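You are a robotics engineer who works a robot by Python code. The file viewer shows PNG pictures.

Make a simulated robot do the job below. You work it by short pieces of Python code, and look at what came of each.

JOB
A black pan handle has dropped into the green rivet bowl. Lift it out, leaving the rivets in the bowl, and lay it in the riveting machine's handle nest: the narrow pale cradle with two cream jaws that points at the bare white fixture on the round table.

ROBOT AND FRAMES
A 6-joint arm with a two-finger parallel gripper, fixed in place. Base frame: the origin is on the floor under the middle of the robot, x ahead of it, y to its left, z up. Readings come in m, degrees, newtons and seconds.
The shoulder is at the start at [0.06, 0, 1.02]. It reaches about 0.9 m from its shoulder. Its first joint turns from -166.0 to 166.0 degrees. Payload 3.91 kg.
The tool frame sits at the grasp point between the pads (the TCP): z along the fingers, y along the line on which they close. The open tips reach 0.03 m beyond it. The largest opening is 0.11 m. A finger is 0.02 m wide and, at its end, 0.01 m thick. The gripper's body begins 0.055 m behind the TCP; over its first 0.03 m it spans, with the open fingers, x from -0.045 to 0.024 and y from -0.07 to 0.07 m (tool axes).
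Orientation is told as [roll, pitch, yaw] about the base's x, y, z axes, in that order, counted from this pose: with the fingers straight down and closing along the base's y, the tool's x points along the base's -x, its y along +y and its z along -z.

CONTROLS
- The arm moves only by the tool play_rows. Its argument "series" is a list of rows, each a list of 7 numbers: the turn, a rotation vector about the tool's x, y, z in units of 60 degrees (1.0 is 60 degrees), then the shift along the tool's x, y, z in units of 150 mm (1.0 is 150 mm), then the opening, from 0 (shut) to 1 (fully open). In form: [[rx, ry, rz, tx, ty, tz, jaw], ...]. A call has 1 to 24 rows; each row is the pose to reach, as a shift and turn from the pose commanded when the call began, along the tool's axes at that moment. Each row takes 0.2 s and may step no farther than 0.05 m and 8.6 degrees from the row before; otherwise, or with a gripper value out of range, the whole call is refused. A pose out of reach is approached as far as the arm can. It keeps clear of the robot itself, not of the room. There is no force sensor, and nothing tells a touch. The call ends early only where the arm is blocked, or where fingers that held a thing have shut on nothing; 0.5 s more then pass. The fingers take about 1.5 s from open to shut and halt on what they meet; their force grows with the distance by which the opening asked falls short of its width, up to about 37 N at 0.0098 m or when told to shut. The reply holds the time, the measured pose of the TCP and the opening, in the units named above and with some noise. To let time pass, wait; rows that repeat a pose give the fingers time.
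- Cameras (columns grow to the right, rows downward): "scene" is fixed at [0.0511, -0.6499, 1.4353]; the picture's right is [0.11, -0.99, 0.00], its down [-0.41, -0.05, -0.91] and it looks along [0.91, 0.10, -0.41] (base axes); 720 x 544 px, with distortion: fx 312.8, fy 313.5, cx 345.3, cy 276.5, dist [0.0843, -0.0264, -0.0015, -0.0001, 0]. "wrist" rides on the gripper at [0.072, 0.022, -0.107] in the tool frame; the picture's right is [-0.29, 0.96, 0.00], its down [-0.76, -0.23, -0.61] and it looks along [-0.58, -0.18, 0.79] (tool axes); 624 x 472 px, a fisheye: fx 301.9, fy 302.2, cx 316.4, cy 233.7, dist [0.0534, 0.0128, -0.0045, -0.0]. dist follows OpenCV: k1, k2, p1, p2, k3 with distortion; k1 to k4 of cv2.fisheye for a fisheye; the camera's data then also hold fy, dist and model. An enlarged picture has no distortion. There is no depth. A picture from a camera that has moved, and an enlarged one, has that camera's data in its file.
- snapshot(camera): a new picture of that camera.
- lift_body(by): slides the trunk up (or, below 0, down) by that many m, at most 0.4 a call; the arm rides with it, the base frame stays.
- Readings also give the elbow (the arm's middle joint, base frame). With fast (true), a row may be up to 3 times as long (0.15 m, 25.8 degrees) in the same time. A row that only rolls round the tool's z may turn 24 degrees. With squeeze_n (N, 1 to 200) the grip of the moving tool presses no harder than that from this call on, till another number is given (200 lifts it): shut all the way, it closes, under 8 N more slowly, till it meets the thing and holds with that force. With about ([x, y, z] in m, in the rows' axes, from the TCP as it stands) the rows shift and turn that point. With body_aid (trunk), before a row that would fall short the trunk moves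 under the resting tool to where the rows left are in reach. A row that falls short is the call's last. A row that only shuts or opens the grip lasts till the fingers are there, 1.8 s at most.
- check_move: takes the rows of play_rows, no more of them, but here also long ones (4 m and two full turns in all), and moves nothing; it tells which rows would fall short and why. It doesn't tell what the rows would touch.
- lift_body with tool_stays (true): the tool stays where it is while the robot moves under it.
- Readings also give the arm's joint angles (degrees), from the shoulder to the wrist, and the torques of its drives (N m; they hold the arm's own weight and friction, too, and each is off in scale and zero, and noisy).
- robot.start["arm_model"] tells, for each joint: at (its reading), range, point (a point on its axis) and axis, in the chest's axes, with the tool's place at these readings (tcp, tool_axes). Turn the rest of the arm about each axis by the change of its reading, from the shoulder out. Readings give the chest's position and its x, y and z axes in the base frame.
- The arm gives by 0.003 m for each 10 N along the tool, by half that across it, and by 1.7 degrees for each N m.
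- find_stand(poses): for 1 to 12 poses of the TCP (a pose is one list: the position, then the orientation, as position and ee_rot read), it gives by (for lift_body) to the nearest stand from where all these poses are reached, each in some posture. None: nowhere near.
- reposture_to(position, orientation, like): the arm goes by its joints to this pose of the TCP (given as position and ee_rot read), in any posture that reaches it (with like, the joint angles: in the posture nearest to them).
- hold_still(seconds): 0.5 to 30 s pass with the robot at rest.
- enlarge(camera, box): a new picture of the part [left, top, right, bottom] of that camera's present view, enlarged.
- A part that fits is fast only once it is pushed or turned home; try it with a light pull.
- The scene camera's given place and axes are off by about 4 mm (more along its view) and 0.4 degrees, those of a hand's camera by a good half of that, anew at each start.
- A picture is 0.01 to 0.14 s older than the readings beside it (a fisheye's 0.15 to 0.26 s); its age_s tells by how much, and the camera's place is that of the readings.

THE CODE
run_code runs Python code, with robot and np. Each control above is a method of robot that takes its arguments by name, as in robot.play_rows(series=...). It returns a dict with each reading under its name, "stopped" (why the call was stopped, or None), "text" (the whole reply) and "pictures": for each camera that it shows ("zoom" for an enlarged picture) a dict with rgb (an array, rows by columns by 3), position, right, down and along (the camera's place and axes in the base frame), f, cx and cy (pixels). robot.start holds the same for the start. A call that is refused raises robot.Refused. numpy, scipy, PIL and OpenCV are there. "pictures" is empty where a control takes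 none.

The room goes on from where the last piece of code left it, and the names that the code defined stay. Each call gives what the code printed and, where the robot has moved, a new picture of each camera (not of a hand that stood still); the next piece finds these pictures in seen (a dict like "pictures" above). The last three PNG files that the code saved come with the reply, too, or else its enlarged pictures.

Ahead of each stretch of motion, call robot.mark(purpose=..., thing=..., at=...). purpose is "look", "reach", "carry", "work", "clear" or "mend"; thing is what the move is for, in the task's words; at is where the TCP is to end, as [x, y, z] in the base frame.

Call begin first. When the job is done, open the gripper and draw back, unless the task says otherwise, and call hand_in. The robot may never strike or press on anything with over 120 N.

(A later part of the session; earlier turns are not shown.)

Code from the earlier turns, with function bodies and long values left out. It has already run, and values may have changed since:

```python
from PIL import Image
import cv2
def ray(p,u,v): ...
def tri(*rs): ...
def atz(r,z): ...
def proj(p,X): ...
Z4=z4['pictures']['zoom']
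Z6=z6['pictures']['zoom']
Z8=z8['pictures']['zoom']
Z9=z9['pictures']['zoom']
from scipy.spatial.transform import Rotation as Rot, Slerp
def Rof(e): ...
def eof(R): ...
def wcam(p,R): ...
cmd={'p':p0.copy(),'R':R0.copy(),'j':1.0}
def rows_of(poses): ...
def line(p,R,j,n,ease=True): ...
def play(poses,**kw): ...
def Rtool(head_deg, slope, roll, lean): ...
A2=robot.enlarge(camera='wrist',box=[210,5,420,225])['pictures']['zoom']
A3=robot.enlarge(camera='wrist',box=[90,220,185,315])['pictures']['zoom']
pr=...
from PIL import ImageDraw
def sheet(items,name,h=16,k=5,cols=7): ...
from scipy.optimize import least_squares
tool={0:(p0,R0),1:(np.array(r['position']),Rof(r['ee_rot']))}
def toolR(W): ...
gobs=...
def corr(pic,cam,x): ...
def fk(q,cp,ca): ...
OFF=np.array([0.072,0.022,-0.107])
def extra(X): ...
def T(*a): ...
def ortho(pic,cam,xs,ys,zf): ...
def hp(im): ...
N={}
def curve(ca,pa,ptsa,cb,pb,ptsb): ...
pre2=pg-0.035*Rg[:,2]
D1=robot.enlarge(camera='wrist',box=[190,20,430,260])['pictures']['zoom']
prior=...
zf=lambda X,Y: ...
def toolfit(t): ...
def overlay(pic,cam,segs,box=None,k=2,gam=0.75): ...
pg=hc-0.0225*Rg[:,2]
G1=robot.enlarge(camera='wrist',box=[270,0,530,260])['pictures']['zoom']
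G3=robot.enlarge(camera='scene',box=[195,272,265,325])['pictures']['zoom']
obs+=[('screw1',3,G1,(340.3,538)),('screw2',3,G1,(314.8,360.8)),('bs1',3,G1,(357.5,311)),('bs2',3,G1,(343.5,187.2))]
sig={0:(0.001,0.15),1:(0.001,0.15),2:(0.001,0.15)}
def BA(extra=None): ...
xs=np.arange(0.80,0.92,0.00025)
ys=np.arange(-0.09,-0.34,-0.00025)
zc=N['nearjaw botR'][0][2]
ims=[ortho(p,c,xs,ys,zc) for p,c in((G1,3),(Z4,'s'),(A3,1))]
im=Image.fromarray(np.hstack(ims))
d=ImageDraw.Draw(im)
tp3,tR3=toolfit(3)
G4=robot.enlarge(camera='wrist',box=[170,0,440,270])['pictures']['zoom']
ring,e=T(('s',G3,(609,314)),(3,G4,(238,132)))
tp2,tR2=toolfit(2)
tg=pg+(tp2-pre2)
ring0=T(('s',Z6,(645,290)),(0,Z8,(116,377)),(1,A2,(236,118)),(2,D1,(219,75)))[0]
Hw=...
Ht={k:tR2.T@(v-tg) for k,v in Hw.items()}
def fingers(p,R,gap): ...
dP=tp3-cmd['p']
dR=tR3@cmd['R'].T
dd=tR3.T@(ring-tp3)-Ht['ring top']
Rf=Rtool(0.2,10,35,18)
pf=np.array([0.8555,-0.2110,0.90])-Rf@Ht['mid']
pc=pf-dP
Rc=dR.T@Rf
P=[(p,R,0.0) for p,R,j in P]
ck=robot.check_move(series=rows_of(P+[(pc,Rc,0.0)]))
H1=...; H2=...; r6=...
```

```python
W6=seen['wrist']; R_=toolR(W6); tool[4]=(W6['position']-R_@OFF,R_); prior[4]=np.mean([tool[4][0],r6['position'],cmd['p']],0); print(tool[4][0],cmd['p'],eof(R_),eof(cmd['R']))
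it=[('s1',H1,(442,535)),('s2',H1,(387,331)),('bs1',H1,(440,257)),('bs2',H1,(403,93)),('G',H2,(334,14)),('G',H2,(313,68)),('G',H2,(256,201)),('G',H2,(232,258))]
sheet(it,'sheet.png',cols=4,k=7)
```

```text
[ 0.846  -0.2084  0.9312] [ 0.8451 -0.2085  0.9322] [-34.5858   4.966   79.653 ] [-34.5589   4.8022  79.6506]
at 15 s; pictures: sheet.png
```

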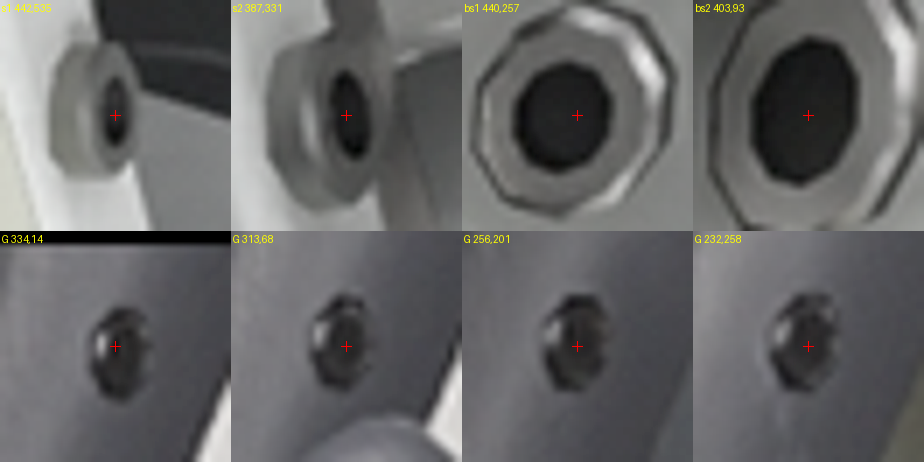

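```python
obs+=[('screw1',4,H1,(442,534.5)),('screw2',4,H1,(387.6,330.8)),('bs1',4,H1,(438,257.2)),('bs2',4,H1,(402.5,92.4))]
gobs.append(('s',4,H2,[(334.7,15.2),(312.5,67.4),(256,200.6),(231.6,257.5)]))
xc=BA(extra)
tp4,tR4=toolfit(4); print('off',tp4-cmd['p'],Rot.from_matrix(tR4@cmd['R'].T).as_rotvec(degrees=True))
print({k:(tp4+tR4@v).round(4).tolist() for k,v in Ht.items()}); print(fingers(tp4,tR4,0.0252))
print('ring top',T(('s',H2,(567,265)),(4,H1,(150,137))))
for k in('nearjaw botR','farjaw botR','pad L bot'): print(k,T(('s',Z9,pr[k][0]),(1,A3,pr[k][1])))
print('far rail front bot',T((1,A3,(265,269)),(3,G1,(190,336))))
print('near rail front top',T(('s',Z9,(415,279)),(1,A3,(303,270)),(3,G1,(271,305)),(4,H1,(315,270))))
print('stop far top corner',T((3,G1,(109,168)),(4,H1,(84,97))))
for z in (0.878,0.88): print([atz(ray(corr(G1,3,xc),*uv),z) for uv in[(190,336),(292,299),(157,171),(220,127)]])
print('near rail inner top',atz(ray(corr(G1,3,xc),263,298),0.890),'far outer top',atz(ray(corr(G1,3,xc),165,338),0.890))
```

```text
cost 97.78317043116667 106 scene [ 0.0025 -0.0014  0.0027] [-0.0381 -0.2762 -0.0653] wrist [-0.0029 -0.0034  0.0007] [-0.0701  0.0466 -0.0372] f [0.001  0.0003] G [ 0.0246  0.0456  0.025  -0.0671]
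tool 0 [ 0.4046 -0.2402  1.1094] [ 0.4056 -0.2389  1.1083] [ 0.119  -0.0483  0.2053]
tool 1 [ 0.3854 -0.3134  1.022 ] [ 0.3843 -0.3143  1.0225] [-0.1    -0.0149 -0.4165]
tool 2 [ 0.4105 -0.3327  0.9212] [ 0.4107 -0.3327  0.9214] [0.0382 0.165  0.018 ]
tool 3 [ 0.8453 -0.2054  0.9892] [ 0.8444 -0.2076  0.9931] [-0.0753  0.0838  0.1135]
tool 4 [ 0.8437 -0.2079  0.932 ] [ 0.8449 -0.2083  0.9317] [ 0.1411 -1.0545  0.1997]
bs1 [ 0.8206 -0.2396  0.852 ] [0.0017 0.0012 0.0015]
bs2 [ 0.8208 -0.2793  0.852 ] [0.0017 0.0012 0.0015]
cr1 [1.2103 0.5671 0.9088] [0.0215 0.0214 0.0093]
cr2 [1.2285 0.5132 0.9073] [0.0191 0.0177 0.0082]
e [ 0.5025 -0.3453  0.8534] [0.0009 0.0009 0.0014]
screw1 [ 0.8305 -0.1578  0.8725] [0.0018 0.0014 0.0015]
screw2 [ 0.8305 -0.2277  0.8727] [0.0017 0.0013 0.0015]
max res 3.515111696914974 183
off [-0.0014  0.0005 -0.0001] [-0.025  -1.0517  0.2028]
{'ring top': [0.8525, -0.2891, 0.9093], 'ring bot': [0.8554, -0.2873, 0.8972], 'ring end': [0.8539, -0.3026, 0.9015], 'rear': [0.8538, -0.2744, 0.9066], 'mid': [0.8552, -0.2111, 0.9159], 'neck': [0.8552, -0.1764, 0.9214], 'head': [0.8529, -0.1352, 0.936], 'front': [0.8528, -0.1283, 0.9374]}
{1: array([[ 0.8521, -0.2019,  0.8996],
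       [ 0.8444, -0.201 ,  0.8941],
       [ 0.8486, -0.2215,  0.9012],
       [ 0.8409, -0.2206,  0.8957]]), -1: array([[ 0.8725, -0.2044,  0.9142],
       [ 0.8802, -0.2053,  0.9197],
       [ 0.8689, -0.224 ,  0.9159],
       [ 0.8766, -0.225 ,  0.9214]])}
ring top (array([ 0.8546, -0.2897,  0.9076]), [0.0001, 0.0001])
nearjaw botR (array([ 0.8343, -0.1871,  0.8775]), [0.0004, 0.0004])
farjaw botR (array([ 0.8769, -0.1865,  0.8771]), [0.0008, 0.0008])
pad L bot (array([ 0.8334, -0.251 ,  0.8785]), [0.0003, 0.0003])
far rail front bot (array([ 0.8748, -0.2495,  0.879 ]), [0.0001, 0.0001])
near rail front top (array([ 0.837 , -0.25  ,  0.8878]), [0.0007, 0.0006, 0.0003, 0.0004])
stop far top corner (array([ 0.8838, -0.3107,  0.8937]), [0.0001, 0.0001])
[array([ 0.8754, -0.2494,  0.878 ]), array([ 0.8335, -0.2498,  0.878 ]), array([ 0.8745, -0.3068,  0.878 ]), array([ 0.8484, -0.3076,  0.878 ])]
[array([ 0.8742, -0.2494,  0.88  ]), array([ 0.8328, -0.2497,  0.88  ]), array([ 0.8734, -0.3061,  0.88  ]), array([ 0.8475, -0.3069,  0.88  ])]
near rail inner top [ 0.8384 -0.2526  0.89  ] far outer top [ 0.8793 -0.2513  0.89  ]
at 15 s; pictures: none, as the robot has not moved
```

```python
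sig[3]=(0.003,1.0); sig[4]=(0.003,1.0); sig[0]=sig[1]=sig[2]=(0.0012,0.4)
xc=BA(extra)
tp4,tR4=toolfit(4); print('off',tp4-cmd['p'],Rot.from_matrix(tR4@cmd['R'].T).as_rotvec(degrees=True))
print({k:(tp4+tR4@v).round(4).tolist() for k,v in Ht.items()}); print(fingers(tp4,tR4,0.0252)[1])
print('ring top',T(('s',H2,(567,265)),(4,H1,(150,137))))
for k in('nearjaw botR','farjaw botR','pad L bot'): print(k,T(('s',Z9,pr[k][0]),(1,A3,pr[k][1])))
print('far rail front bot',T((1,A3,(265,269)),(3,G1,(190,336))))
segs=[np.array([tp4+tR4@Ht[k] for k in('ring top','ring bot','ring end','rear','mid','neck')])]+[v[[0,1,3,2,0]] for v in fingers(tp4,tR4,0.0252).values()]
overlay(H2,'s',segs,(130,150,660,400),2).save('g3.png')
```

```text
cost 63.67123538754556 106 scene [ 0.0013 -0.0012  0.0016] [-0.0186 -0.401  -0.1417] wrist [-0.0025 -0.0033  0.0009] [-0.0171 -0.0122 -0.0703] f [0.0004 0.0012] G [ 0.0249  0.0456  0.025  -0.067 ]
tool 0 [ 0.4046 -0.2404  1.1094] [ 0.4056 -0.2389  1.1083] [ 0.2073 -0.0687  0.2154]
tool 1 [ 0.3853 -0.3133  1.0218] [ 0.3843 -0.3143  1.0225] [-0.1171 -0.098  -0.5293]
tool 2 [ 0.4105 -0.3325  0.9211] [ 0.4107 -0.3327  0.9214] [ 0.0248  0.1262 -0.0389]
tool 3 [ 0.8459 -0.2054  0.9898] [ 0.8444 -0.2076  0.9931] [-0.033  -0.115  -0.0034]
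tool 4 [ 0.8439 -0.2083  0.9334] [ 0.8449 -0.2083  0.9317] [ 0.3847 -1.6666  0.0987]
bs1 [ 0.8221 -0.2396  0.852 ] [0.002  0.0016 0.0018]
bs2 [ 0.8221 -0.2795  0.852 ] [0.002  0.0016 0.0018]
cr1 [1.228  0.5837 0.9035] [0.0252 0.0256 0.0111]
cr2 [1.2443 0.5268 0.9028] [0.0222 0.021  0.0098]
e [ 0.5029 -0.3453  0.8531] [0.0011 0.0011 0.0015]
screw1 [ 0.832  -0.1576  0.8726] [0.0022 0.0018 0.0018]
screw2 [ 0.8319 -0.2277  0.8727] [0.0021 0.0016 0.0018]
max res 2.499328241849593 133
off [-0.0013  0.0002  0.0013] [ 0.2187 -1.6636  0.101 ]
{'ring top': [0.8528, -0.2894, 0.9104], 'ring bot': [0.8558, -0.2875, 0.8984], 'ring end': [0.8542, -0.3029, 0.9026], 'rear': [0.8541, -0.2747, 0.9078], 'mid': [0.8555, -0.2114, 0.9174], 'neck': [0.8556, -0.1767, 0.923], 'head': [0.8532, -0.1356, 0.9378], 'front': [0.853, -0.1287, 0.9393]}
[[ 0.8526 -0.2022  0.9011]
 [ 0.845  -0.2012  0.8955]
 [ 0.849  -0.2218  0.9026]
 [ 0.8414 -0.2208  0.897 ]]
ring top (array([ 0.8552, -0.2902,  0.9082]), [0.0001, 0.0001])
nearjaw botR (array([ 0.8355, -0.1872,  0.8777]), [0.0004, 0.0004])
farjaw botR (array([ 0.8782, -0.1866,  0.8774]), [0.0008, 0.0008])
pad L bot (array([ 0.8345, -0.2512,  0.8787]), [0.0003, 0.0003])
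far rail front bot (array([ 0.8763, -0.2496,  0.8792]), [0.0001, 0.0001])
at 15 s; pictures: g3.png
```

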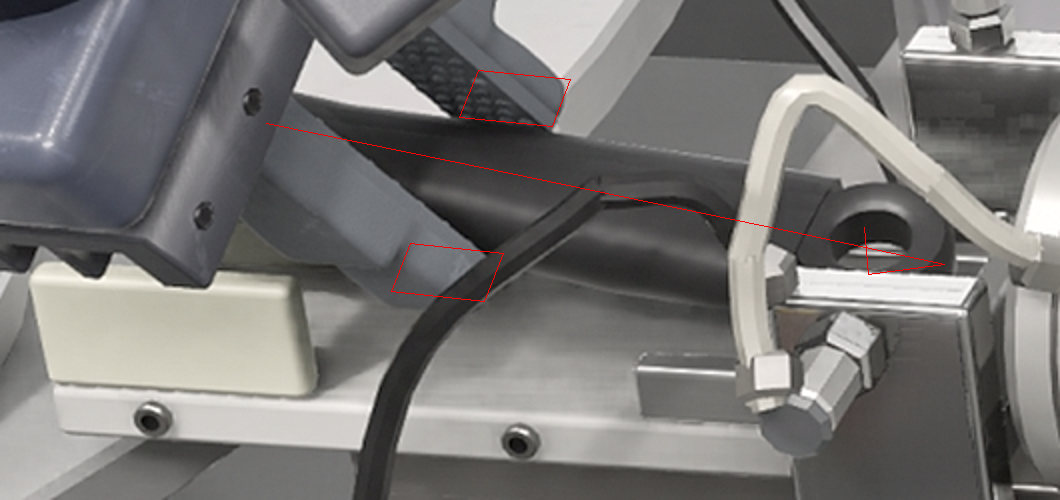

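```python
H1b=robot.enlarge(camera='wrist',box=[200,0,480,280])['pictures']['zoom']
H2b=robot.enlarge(camera='scene',box=[190,292,275,356])['pictures']['zoom']
def track(a,b,pts):
    ga,gb=[cv2.cvtColor(p['rgb'],cv2.COLOR_RGB2GRAY) for p in(a,b)]
    q,st,er=cv2.calcOpticalFlowPyrLK(ga,gb,np.array(pts,'float32').reshape(-1,1,2),None,winSize=(17,17),maxLevel=2)
    return q.reshape(-1,2).astype(float)
h1=[(442,534.5),(387.6,330.8),(438,257.2),(402.5,92.4),(150,137)]; h2=[(334.7,15.2),(312.5,67.4),(256,200.6),(231.6,257.5),(567,265)]
t1=track(H1,H1b,h1); t2=track(H2,H2b,h2); print(t1-h1,t2-h2)
for uv in [(340.3,538),(314.8,360.8),(357.5,311),(343.5,187.2)]:
    o,d=ray(G1,*uv); print(proj(G4,o+0.2*d))
sheet([('g',G4,tuple(proj(G4,ray(G1,*uv)[0]+0.2*ray(G1,*uv)[1])[0].round(1))) for uv in [(340.3,538),(314.8,360.8),(357.5,311),(343.5,187.2)]],'sheet.png',cols=4,k=7)
```

```text
[[-0.046   0.1266]
 [-0.0359 -0.093 ]
 [-0.0065  0.0091]
 [ 0.0299  0.0591]
 [ 0.0198 -0.0473]] [[-0.0045  0.001 ]
 [ 0.0051 -0.0011]
 [-0.0079  0.0001]
 [ 0.0022 -0.0067]
 [ 0.0013 -0.0021]]
[[599.0092 513.7025]]
[[572.0056 326.1459]]
[[617.1876 273.4426]]
[[602.3595 142.4128]]
at 15 s; pictures: sheet.png
```

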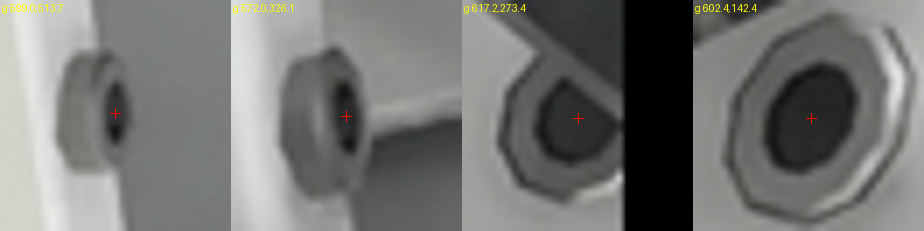

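```python
pc2=cmd['p']+[0.001,0,-0.015]; Rc2=Rot.from_euler('z',-0.5,degrees=True).as_matrix()@cmd['R']
P=[(p,R,0.0) for p,R,j in line(pc2,Rc2,0,4)]
ck=robot.check_move(series=rows_of(P)); print(ck['text'])
if 'every row' in ck['text']:
    robot.mark(purpose='carry',thing='black pan handle',at=[float(x) for x in pc2])
    r7=play(P)
    J1=robot.enlarge(camera='wrist',box=[200,0,480,280])['pictures']['zoom']
    J2=robot.enlarge(camera='scene',box=[190,292,275,356])['pictures']['zoom']
```

```text
every row is in reach
time: 16.0
position: [0.8461, -0.2087, 0.9164]
ee_rot: [-34.8, 4.7, 79.4]
finger_gap: 0.0252
joint angles: [14.5, 88.9, 0.0, 8.2, -2.2, 47.8, -94.4]
joint torques: [-1.55, -25.93, 0.17, -7.27, 0.11, -0.28, 0.37]
elbow: [0.4124, -0.093, 1.1566]
joints allow a turn about the tool's z of: [260.0, -70.0]
trunk travel left (down, up): [-0.56, 0.03]
chest position: [0.0019, 0.0007, 1.1194]
chest axes: [[1.0, 0.0, -0.0016], [0.0, 1.0, 0.0001], [0.0016, -0.0001, 1.0]]
at 16 s; pictures: scene, wrist, 079_zoom.png, 080_zoom.png
```

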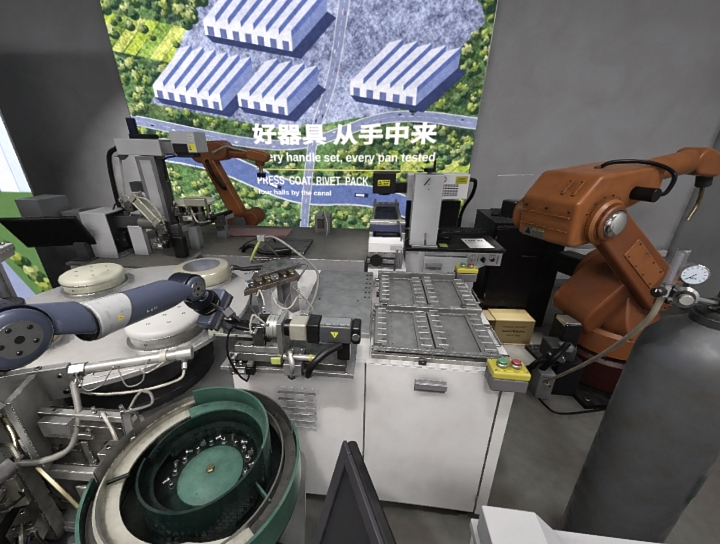

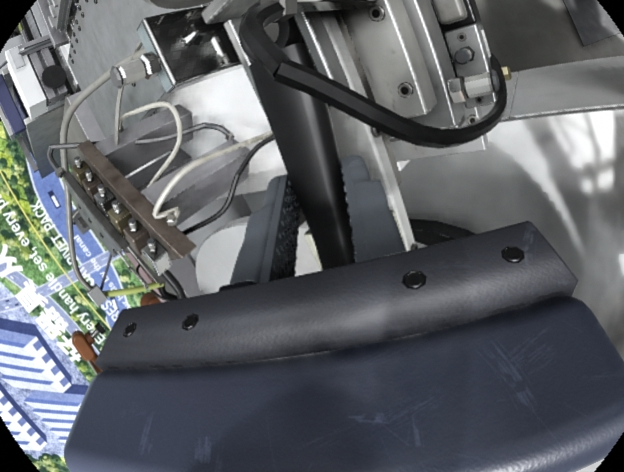

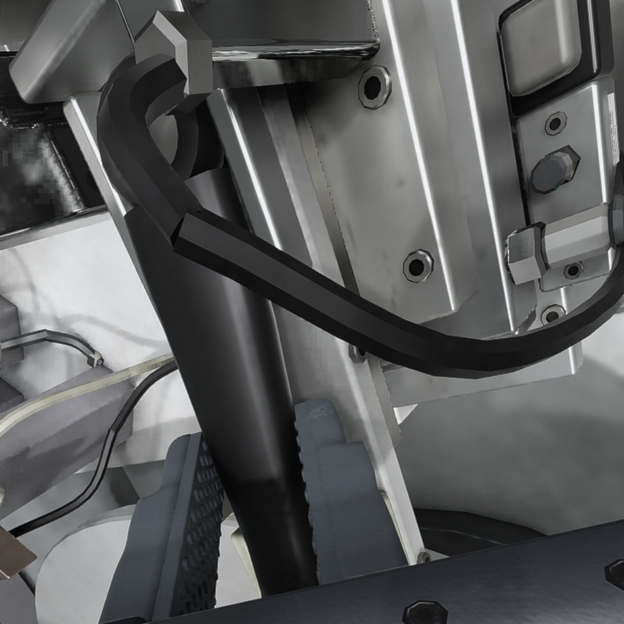

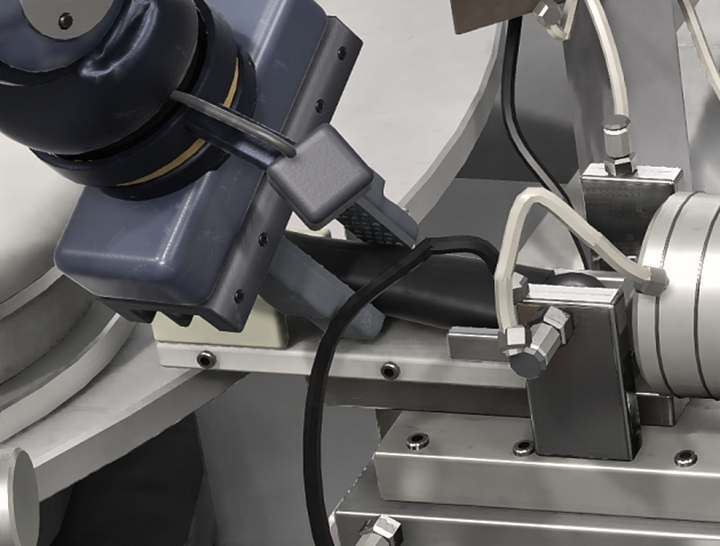

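```python
R=cmd['R']; P=[]
for gap,sft in [(0.030,(-0.002,0,0.0003)),(0.034,(-0.0045,0,0.0007)),(0.038,(-0.007,0,0.001)),(0.042,(-0.0095,0,0.0015)),(0.042,(-0.012,0.001,0.003)),(0.042,(-0.014,0.002,0.010)),(0.042,(-0.016,0.004,0.026)),(0.042,(-0.021,0.007,0.050)),(0.042,(-0.030,0.009,0.078)),(0.042,(-0.042,0.010,0.104)),(0.042,(-0.052,0.010,0.120))]:
    P.append((cmd['p']+np.array(sft)-(gap-0.0252)/2*R[:,1],R,gap/0.11))
ck=robot.check_move(series=rows_of(P)); print(ck['text'])
if 'every row' in ck['text']:
    robot.mark(purpose='clear',thing='black pan handle',at=[float(x) for x in P[-1][0]])
    r8=play(P)
    K1=robot.enlarge(camera='wrist',box=[220,0,500,280])['pictures']['zoom']
    K2=robot.enlarge(camera='scene',box=[190,292,275,356])['pictures']['zoom']
    K3=robot.enlarge(camera='scene',box=[120,400,300,536])['pictures']['zoom']
```

```text
every row is in reach
time: 18.7
position: [0.8004, -0.1978, 1.0426]
ee_rot: [-34.7, 4.9, 79.1]
finger_gap: 0.0418
joint angles: [14.5, 66.2, 0.0, 33.0, -2.7, 45.8, -93.8]
joint torques: [-1.13, -23.98, 0.19, -7.51, 0.01, -0.57, 0.12]
elbow: [0.3701, -0.0794, 1.2946]
joints allow a turn about the tool's z of: [260.0, -70.0]
trunk travel left (down, up): [-0.56, 0.03]
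chest position: [0.0016, 0.0008, 1.1194]
chest axes: [[1.0, 0.0, -0.0014], [0.0, 1.0, 0.0], [0.0014, 0.0, 1.0]]
at 19 s; pictures: scene, wrist, 084_zoom.png, 085_zoom.png, 086_zoom.png
```

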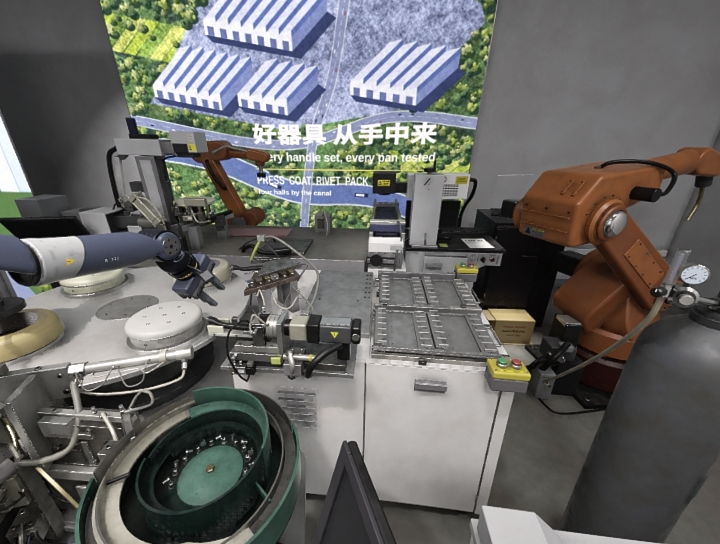

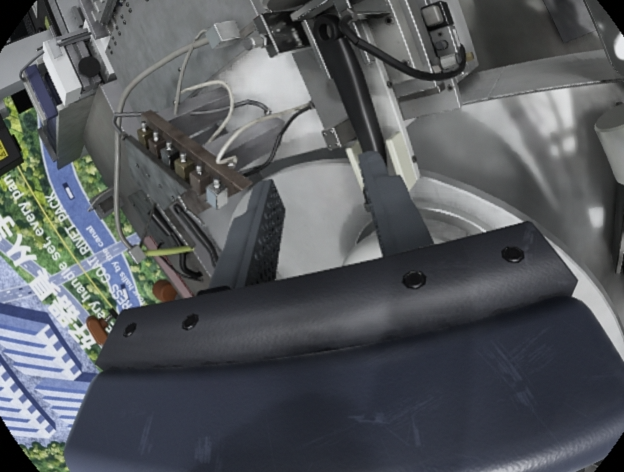

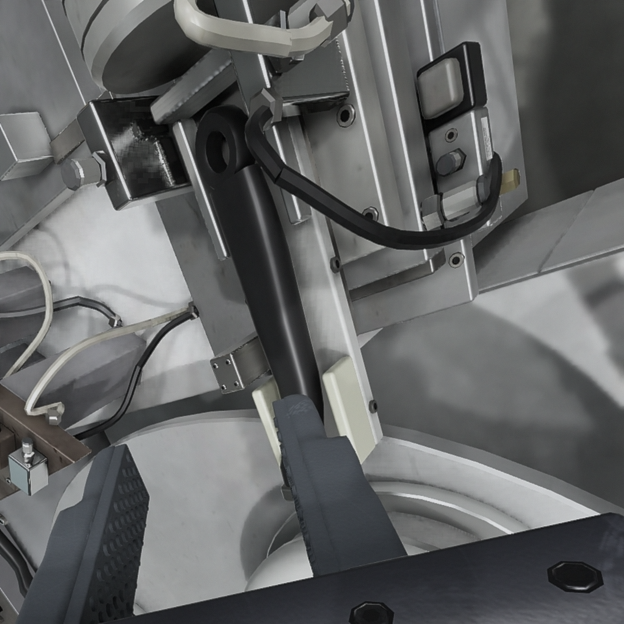

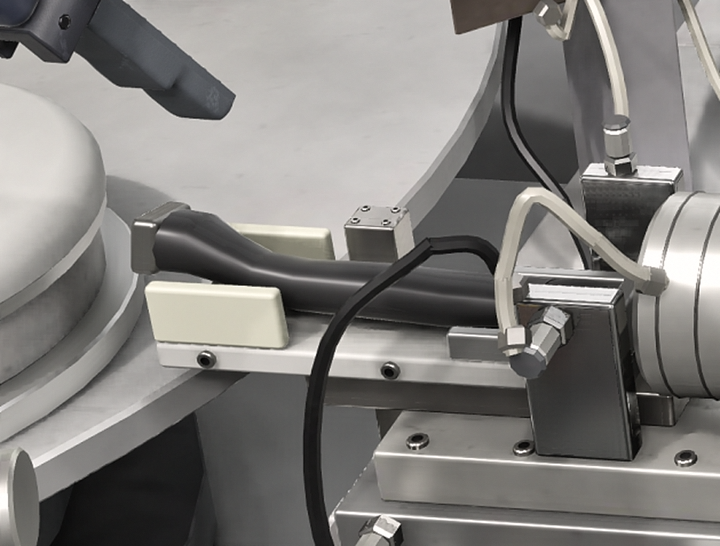

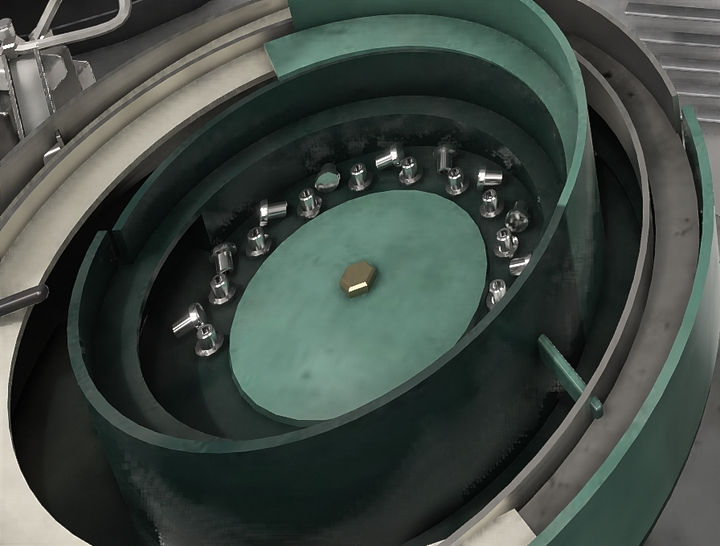

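```python
W8=seen['wrist']; R_=toolR(W8); tool[5]=(W8['position']-R_@OFF,R_); prior[5]=np.mean([tool[5][0],r8['position'],cmd['p']],0); sig[5]=(0.003,0.8)
obs+=[('screw1',5,K1,(375,407)),('screw2',5,K1,(337,264)),('bs1',5,K1,(370,214)),('bs2',5,K1,(345,115.5))]
xc=BA(extra)
K4=robot.enlarge(camera='scene',box=[198,305,262,341])['pictures']['zoom']
K5=robot.enlarge(camera='wrist',box=[280,0,440,190])['pictures']['zoom']
def atx(r,x): o,d=r; return o+d*(x-o[0])/d[0]
for x in (0.855,0.858,0.861):
    print(x,'head top',atx(ray(corr(K2,'s',xc),160,213),x),'mid',atx(ray(corr(K2,'s',xc),400,294),x),'ring top',atx(ray(corr(K1,5,xc),216,151),x))
print('mid',T(('s',K2,(400,294)),(5,K1,(276,305))))
```

```text
cost 89.15455193670799 114 scene [ 0.0008 -0.0012  0.0014] [-0.008  -0.4629 -0.1486] wrist [-0.0025 -0.0033  0.0009] [ 0.0038 -0.0322 -0.0421] f [0.0003 0.0008] G [ 0.025   0.0456  0.025  -0.067 ]
tool 0 [ 0.4045 -0.2405  1.1096] [ 0.4056 -0.2389  1.1083] [ 0.229  -0.1071  0.2393]
tool 1 [ 0.3853 -0.3132  1.022 ] [ 0.3843 -0.3143  1.0225] [-0.1271 -0.1333 -0.5332]
tool 2 [ 0.4105 -0.3325  0.9213] [ 0.4107 -0.3327  0.9214] [ 0.0053  0.0948 -0.0347]
tool 3 [ 0.8455 -0.2058  0.9907] [ 0.8444 -0.2076  0.9931] [-0.065  -0.1224 -0.0502]
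tool 4 [ 0.8434 -0.2086  0.9345] [ 0.8449 -0.2083  0.9317] [ 0.3609 -1.68    0.0671]
tool 5 [ 0.8023 -0.1975  1.0355] [ 0.8009 -0.1983  1.042 ] [ 0.2056 -0.8903  0.0864]
bs1 [ 0.8214 -0.2401  0.8533] [0.0019 0.0015 0.0017]
bs2 [ 0.8216 -0.2798  0.8533] [0.0019 0.0015 0.0017]
cr1 [1.2289 0.5843 0.9046] [0.0252 0.0255 0.0111]
cr2 [1.245  0.5272 0.9039] [0.0221 0.0209 0.0098]
e [ 0.503  -0.3453  0.8535] [0.001  0.0011 0.0015]
screw1 [ 0.8316 -0.158   0.8738] [0.002  0.0017 0.0017]
screw2 [ 0.8315 -0.2281  0.8739] [0.0019 0.0015 0.0017]
max res 3.049156331106815 97
0.855 head top [ 0.855  -0.1372  0.9208] mid [ 0.855  -0.2248  0.8921] ring top [ 0.855  -0.2867  0.9023]
0.858 head top [ 0.858  -0.1353  0.9189] mid [ 0.858  -0.2232  0.8901] ring top [ 0.858  -0.2876  0.8977]
0.861 head top [ 0.861  -0.1333  0.917 ] mid [ 0.861  -0.2216  0.888 ] ring top [ 0.861  -0.2885  0.8931]
mid (array([ 0.8591, -0.2223,  0.8892]), [0.0003, 0.0003])
at 19 s; pictures: 088_zoom.png, 089_zoom.png
```

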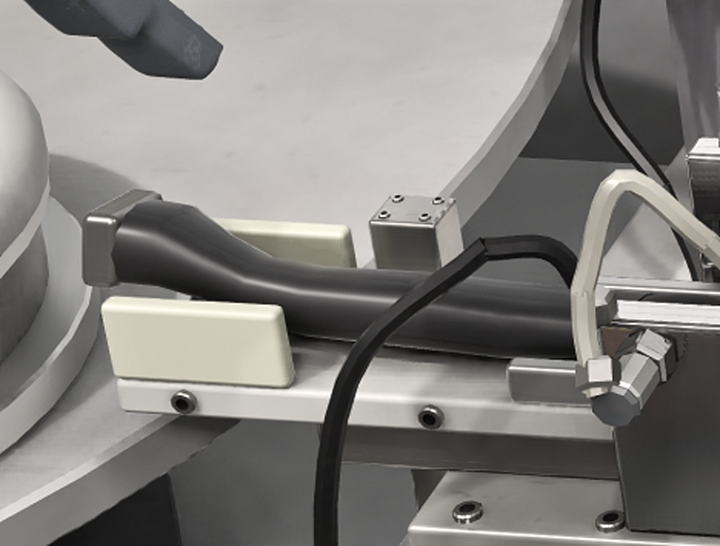

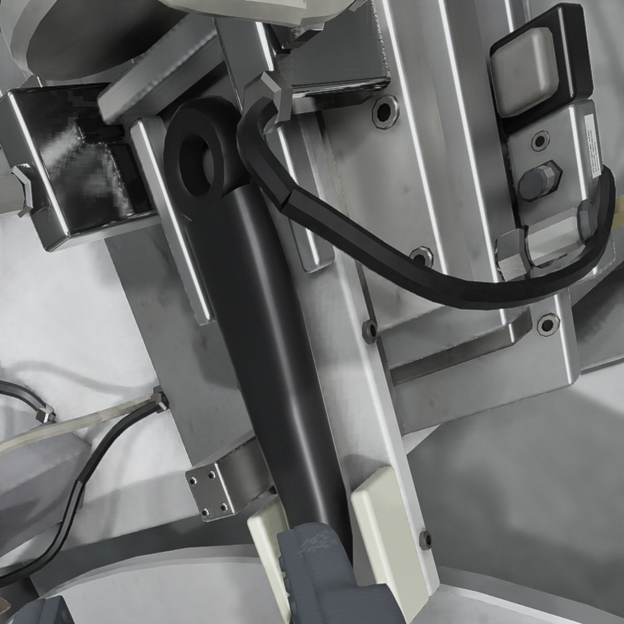

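```python
K6=robot.enlarge(camera='wrist',box=[320,125,430,235])['pictures']['zoom']
def box(x0,x1,y0,y1,z0,z1):
    c=lambda z:np.array([[x0,y0,z],[x1,y0,z],[x1,y1,z],[x0,y1,z],[x0,y0,z]])
    return [c(z0),c(z1)]+[np.array([a,b]) for a,b in zip(c(z0),c(z1))]
print('far jaw rear top',T(('s',K4,(349,227)),(5,K5,(254,519))))
print('near jaw rear top',T(('s',K4,(282,307)),(5,K5,(360,491))))
print('near jaw rear bot',T(('s',K4,(289,388)),(5,K5,(391,465))))
print('head far front top',T(('s',K4,(136,189)),(5,K1,(286,499))))
print('head far rear top',T(('s',K4,(161,193)),(5,K1,(281,487))))
Ps,Pw=corr(K4,'s',xc),corr(K5,5,xc)
def cl(us,vs):
    ra=ray(Ps,us,vs); best=None
    for v in np.arange(210,530,1.):
        u=np.interp(v,[205,320,400,470,525],[221,256,283,303,319]); x,e=tri(ra,ray(Pw,u,v))
        if best is None or e[0]<best[1]: best=(x,e[0],v)
    return best
for uv in[(310,300),(350,305),(420,310),(500,316),(550,320)]: print(uv,cl(*uv))
Image.fromarray((255*(K6['rgb']/255.)**0.7).astype('uint8')).save('k6.png')
Image.fromarray((255*(K4['rgb']/255.)**0.6).astype('uint8')).crop((60,160,640,440)).resize((1450,700),Image.BICUBIC).save('k4.png')
Image.fromarray((255*(K5['rgb']/255.)**0.55).astype('uint8')).crop((100,50,400,400)).resize((900,1050),Image.BICUBIC).save('k5.png')
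```

```text
far jaw rear top (array([ 0.8775, -0.1879,  0.9028]), [0.0009, 0.0009])
near jaw rear top (array([ 0.8345, -0.1892,  0.9043]), [0.0009, 0.0009])
near jaw rear bot (array([ 0.8353, -0.1875,  0.8782]), [0.0, 0.0])
head far front top (array([ 0.8756, -0.1287,  0.9128]), [0.0004, 0.0004])
head far rear top (array([ 0.8773, -0.1351,  0.9109]), [0.0001, 0.0001])
(310, 300) (array([ 0.8608, -0.1832,  0.8897]), 0.0, np.float64(506.0))
(350, 305) (array([ 0.8611, -0.1945,  0.8887]), 0.0, np.float64(474.0))
(420, 310) (array([ 0.8595, -0.2156,  0.8897]), 0.0001, np.float64(412.0))
(500, 316) (array([ 0.86  , -0.2382,  0.8889]), 0.0, np.float64(341.0))
(550, 320) (array([ 0.8603, -0.2522,  0.8884]), 0.0, np.float64(294.0))
at 19 s; pictures: k6.png, k4.png, k5.png
```

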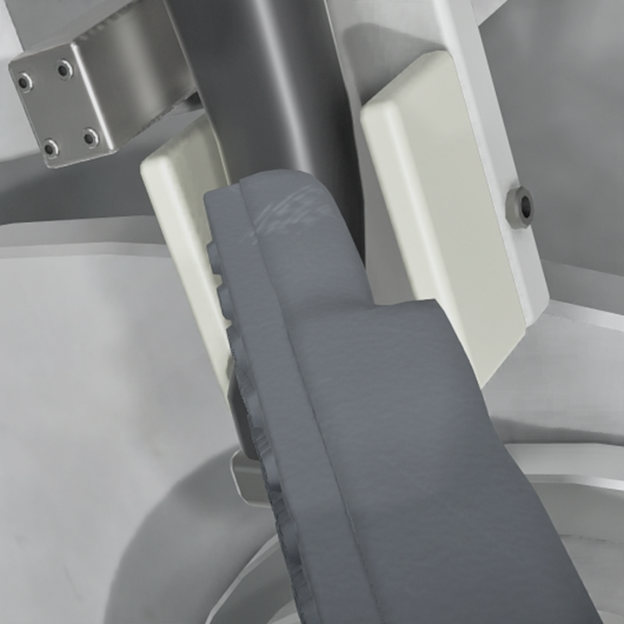

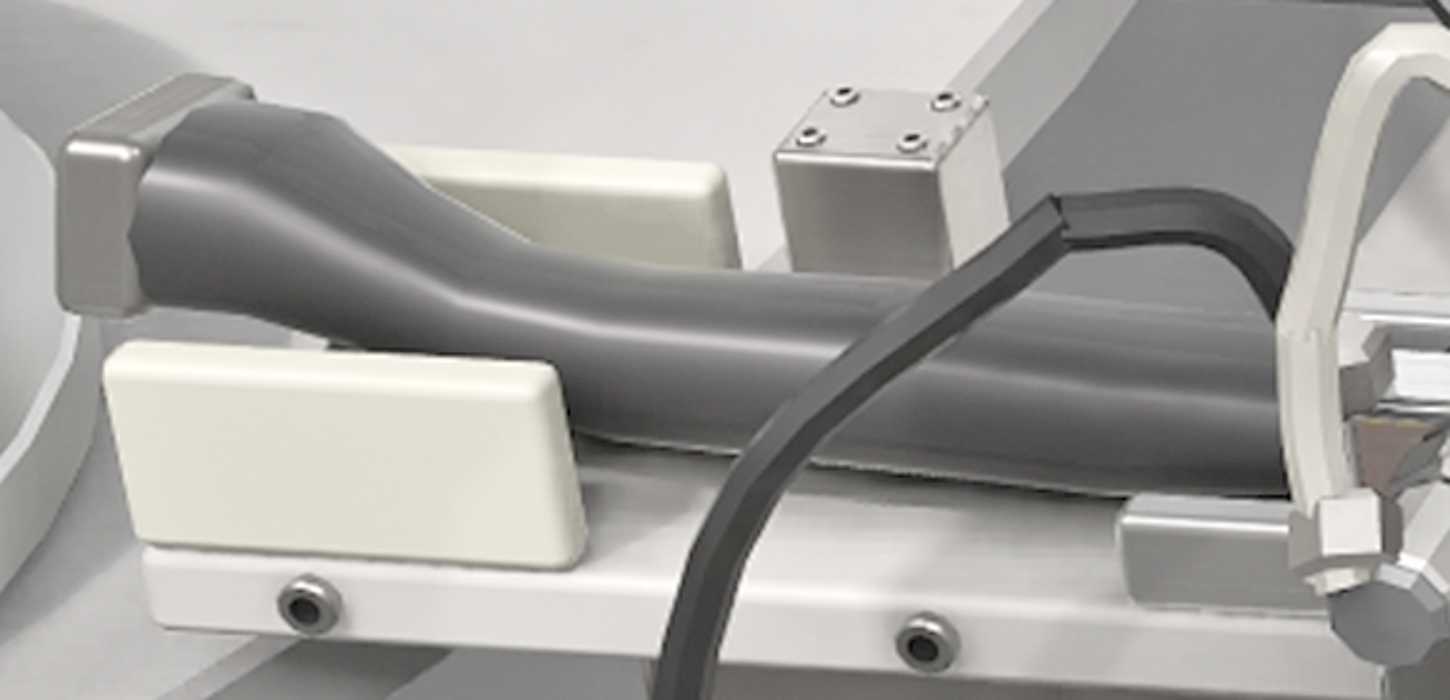

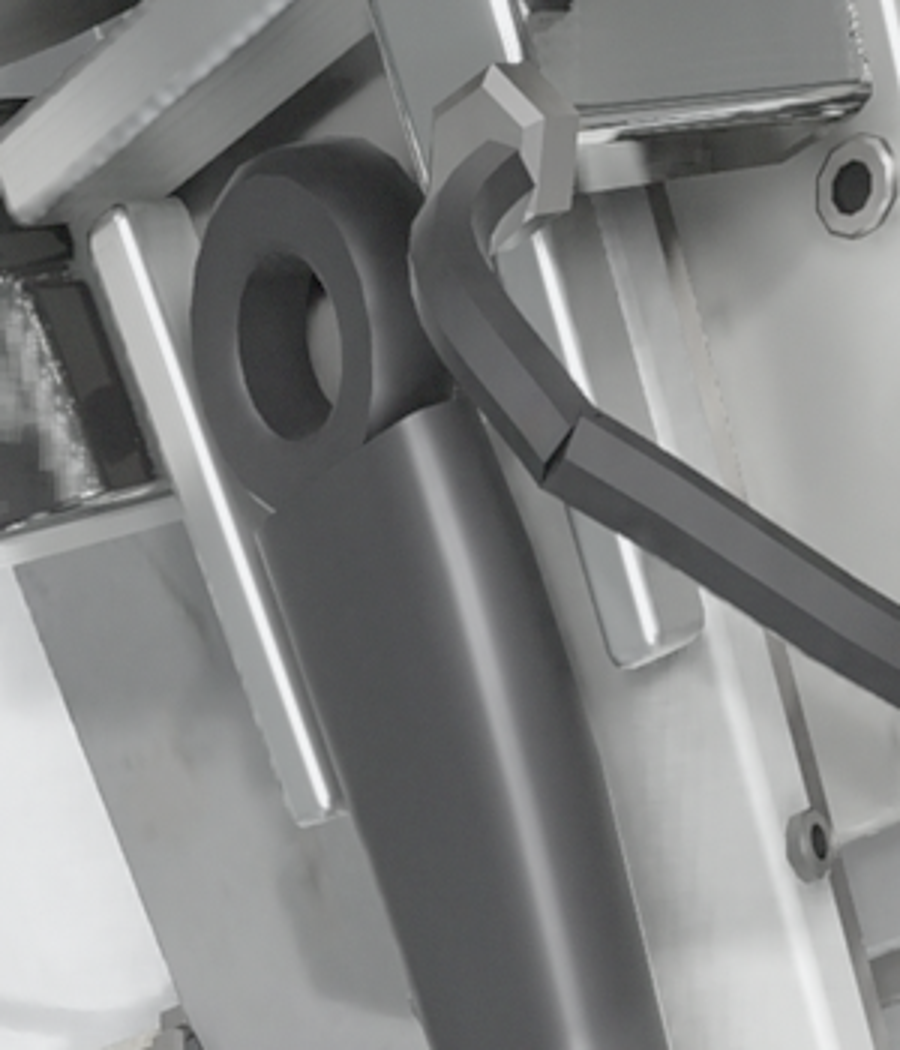

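Request:
hand_in()

```text
Handed in.
```

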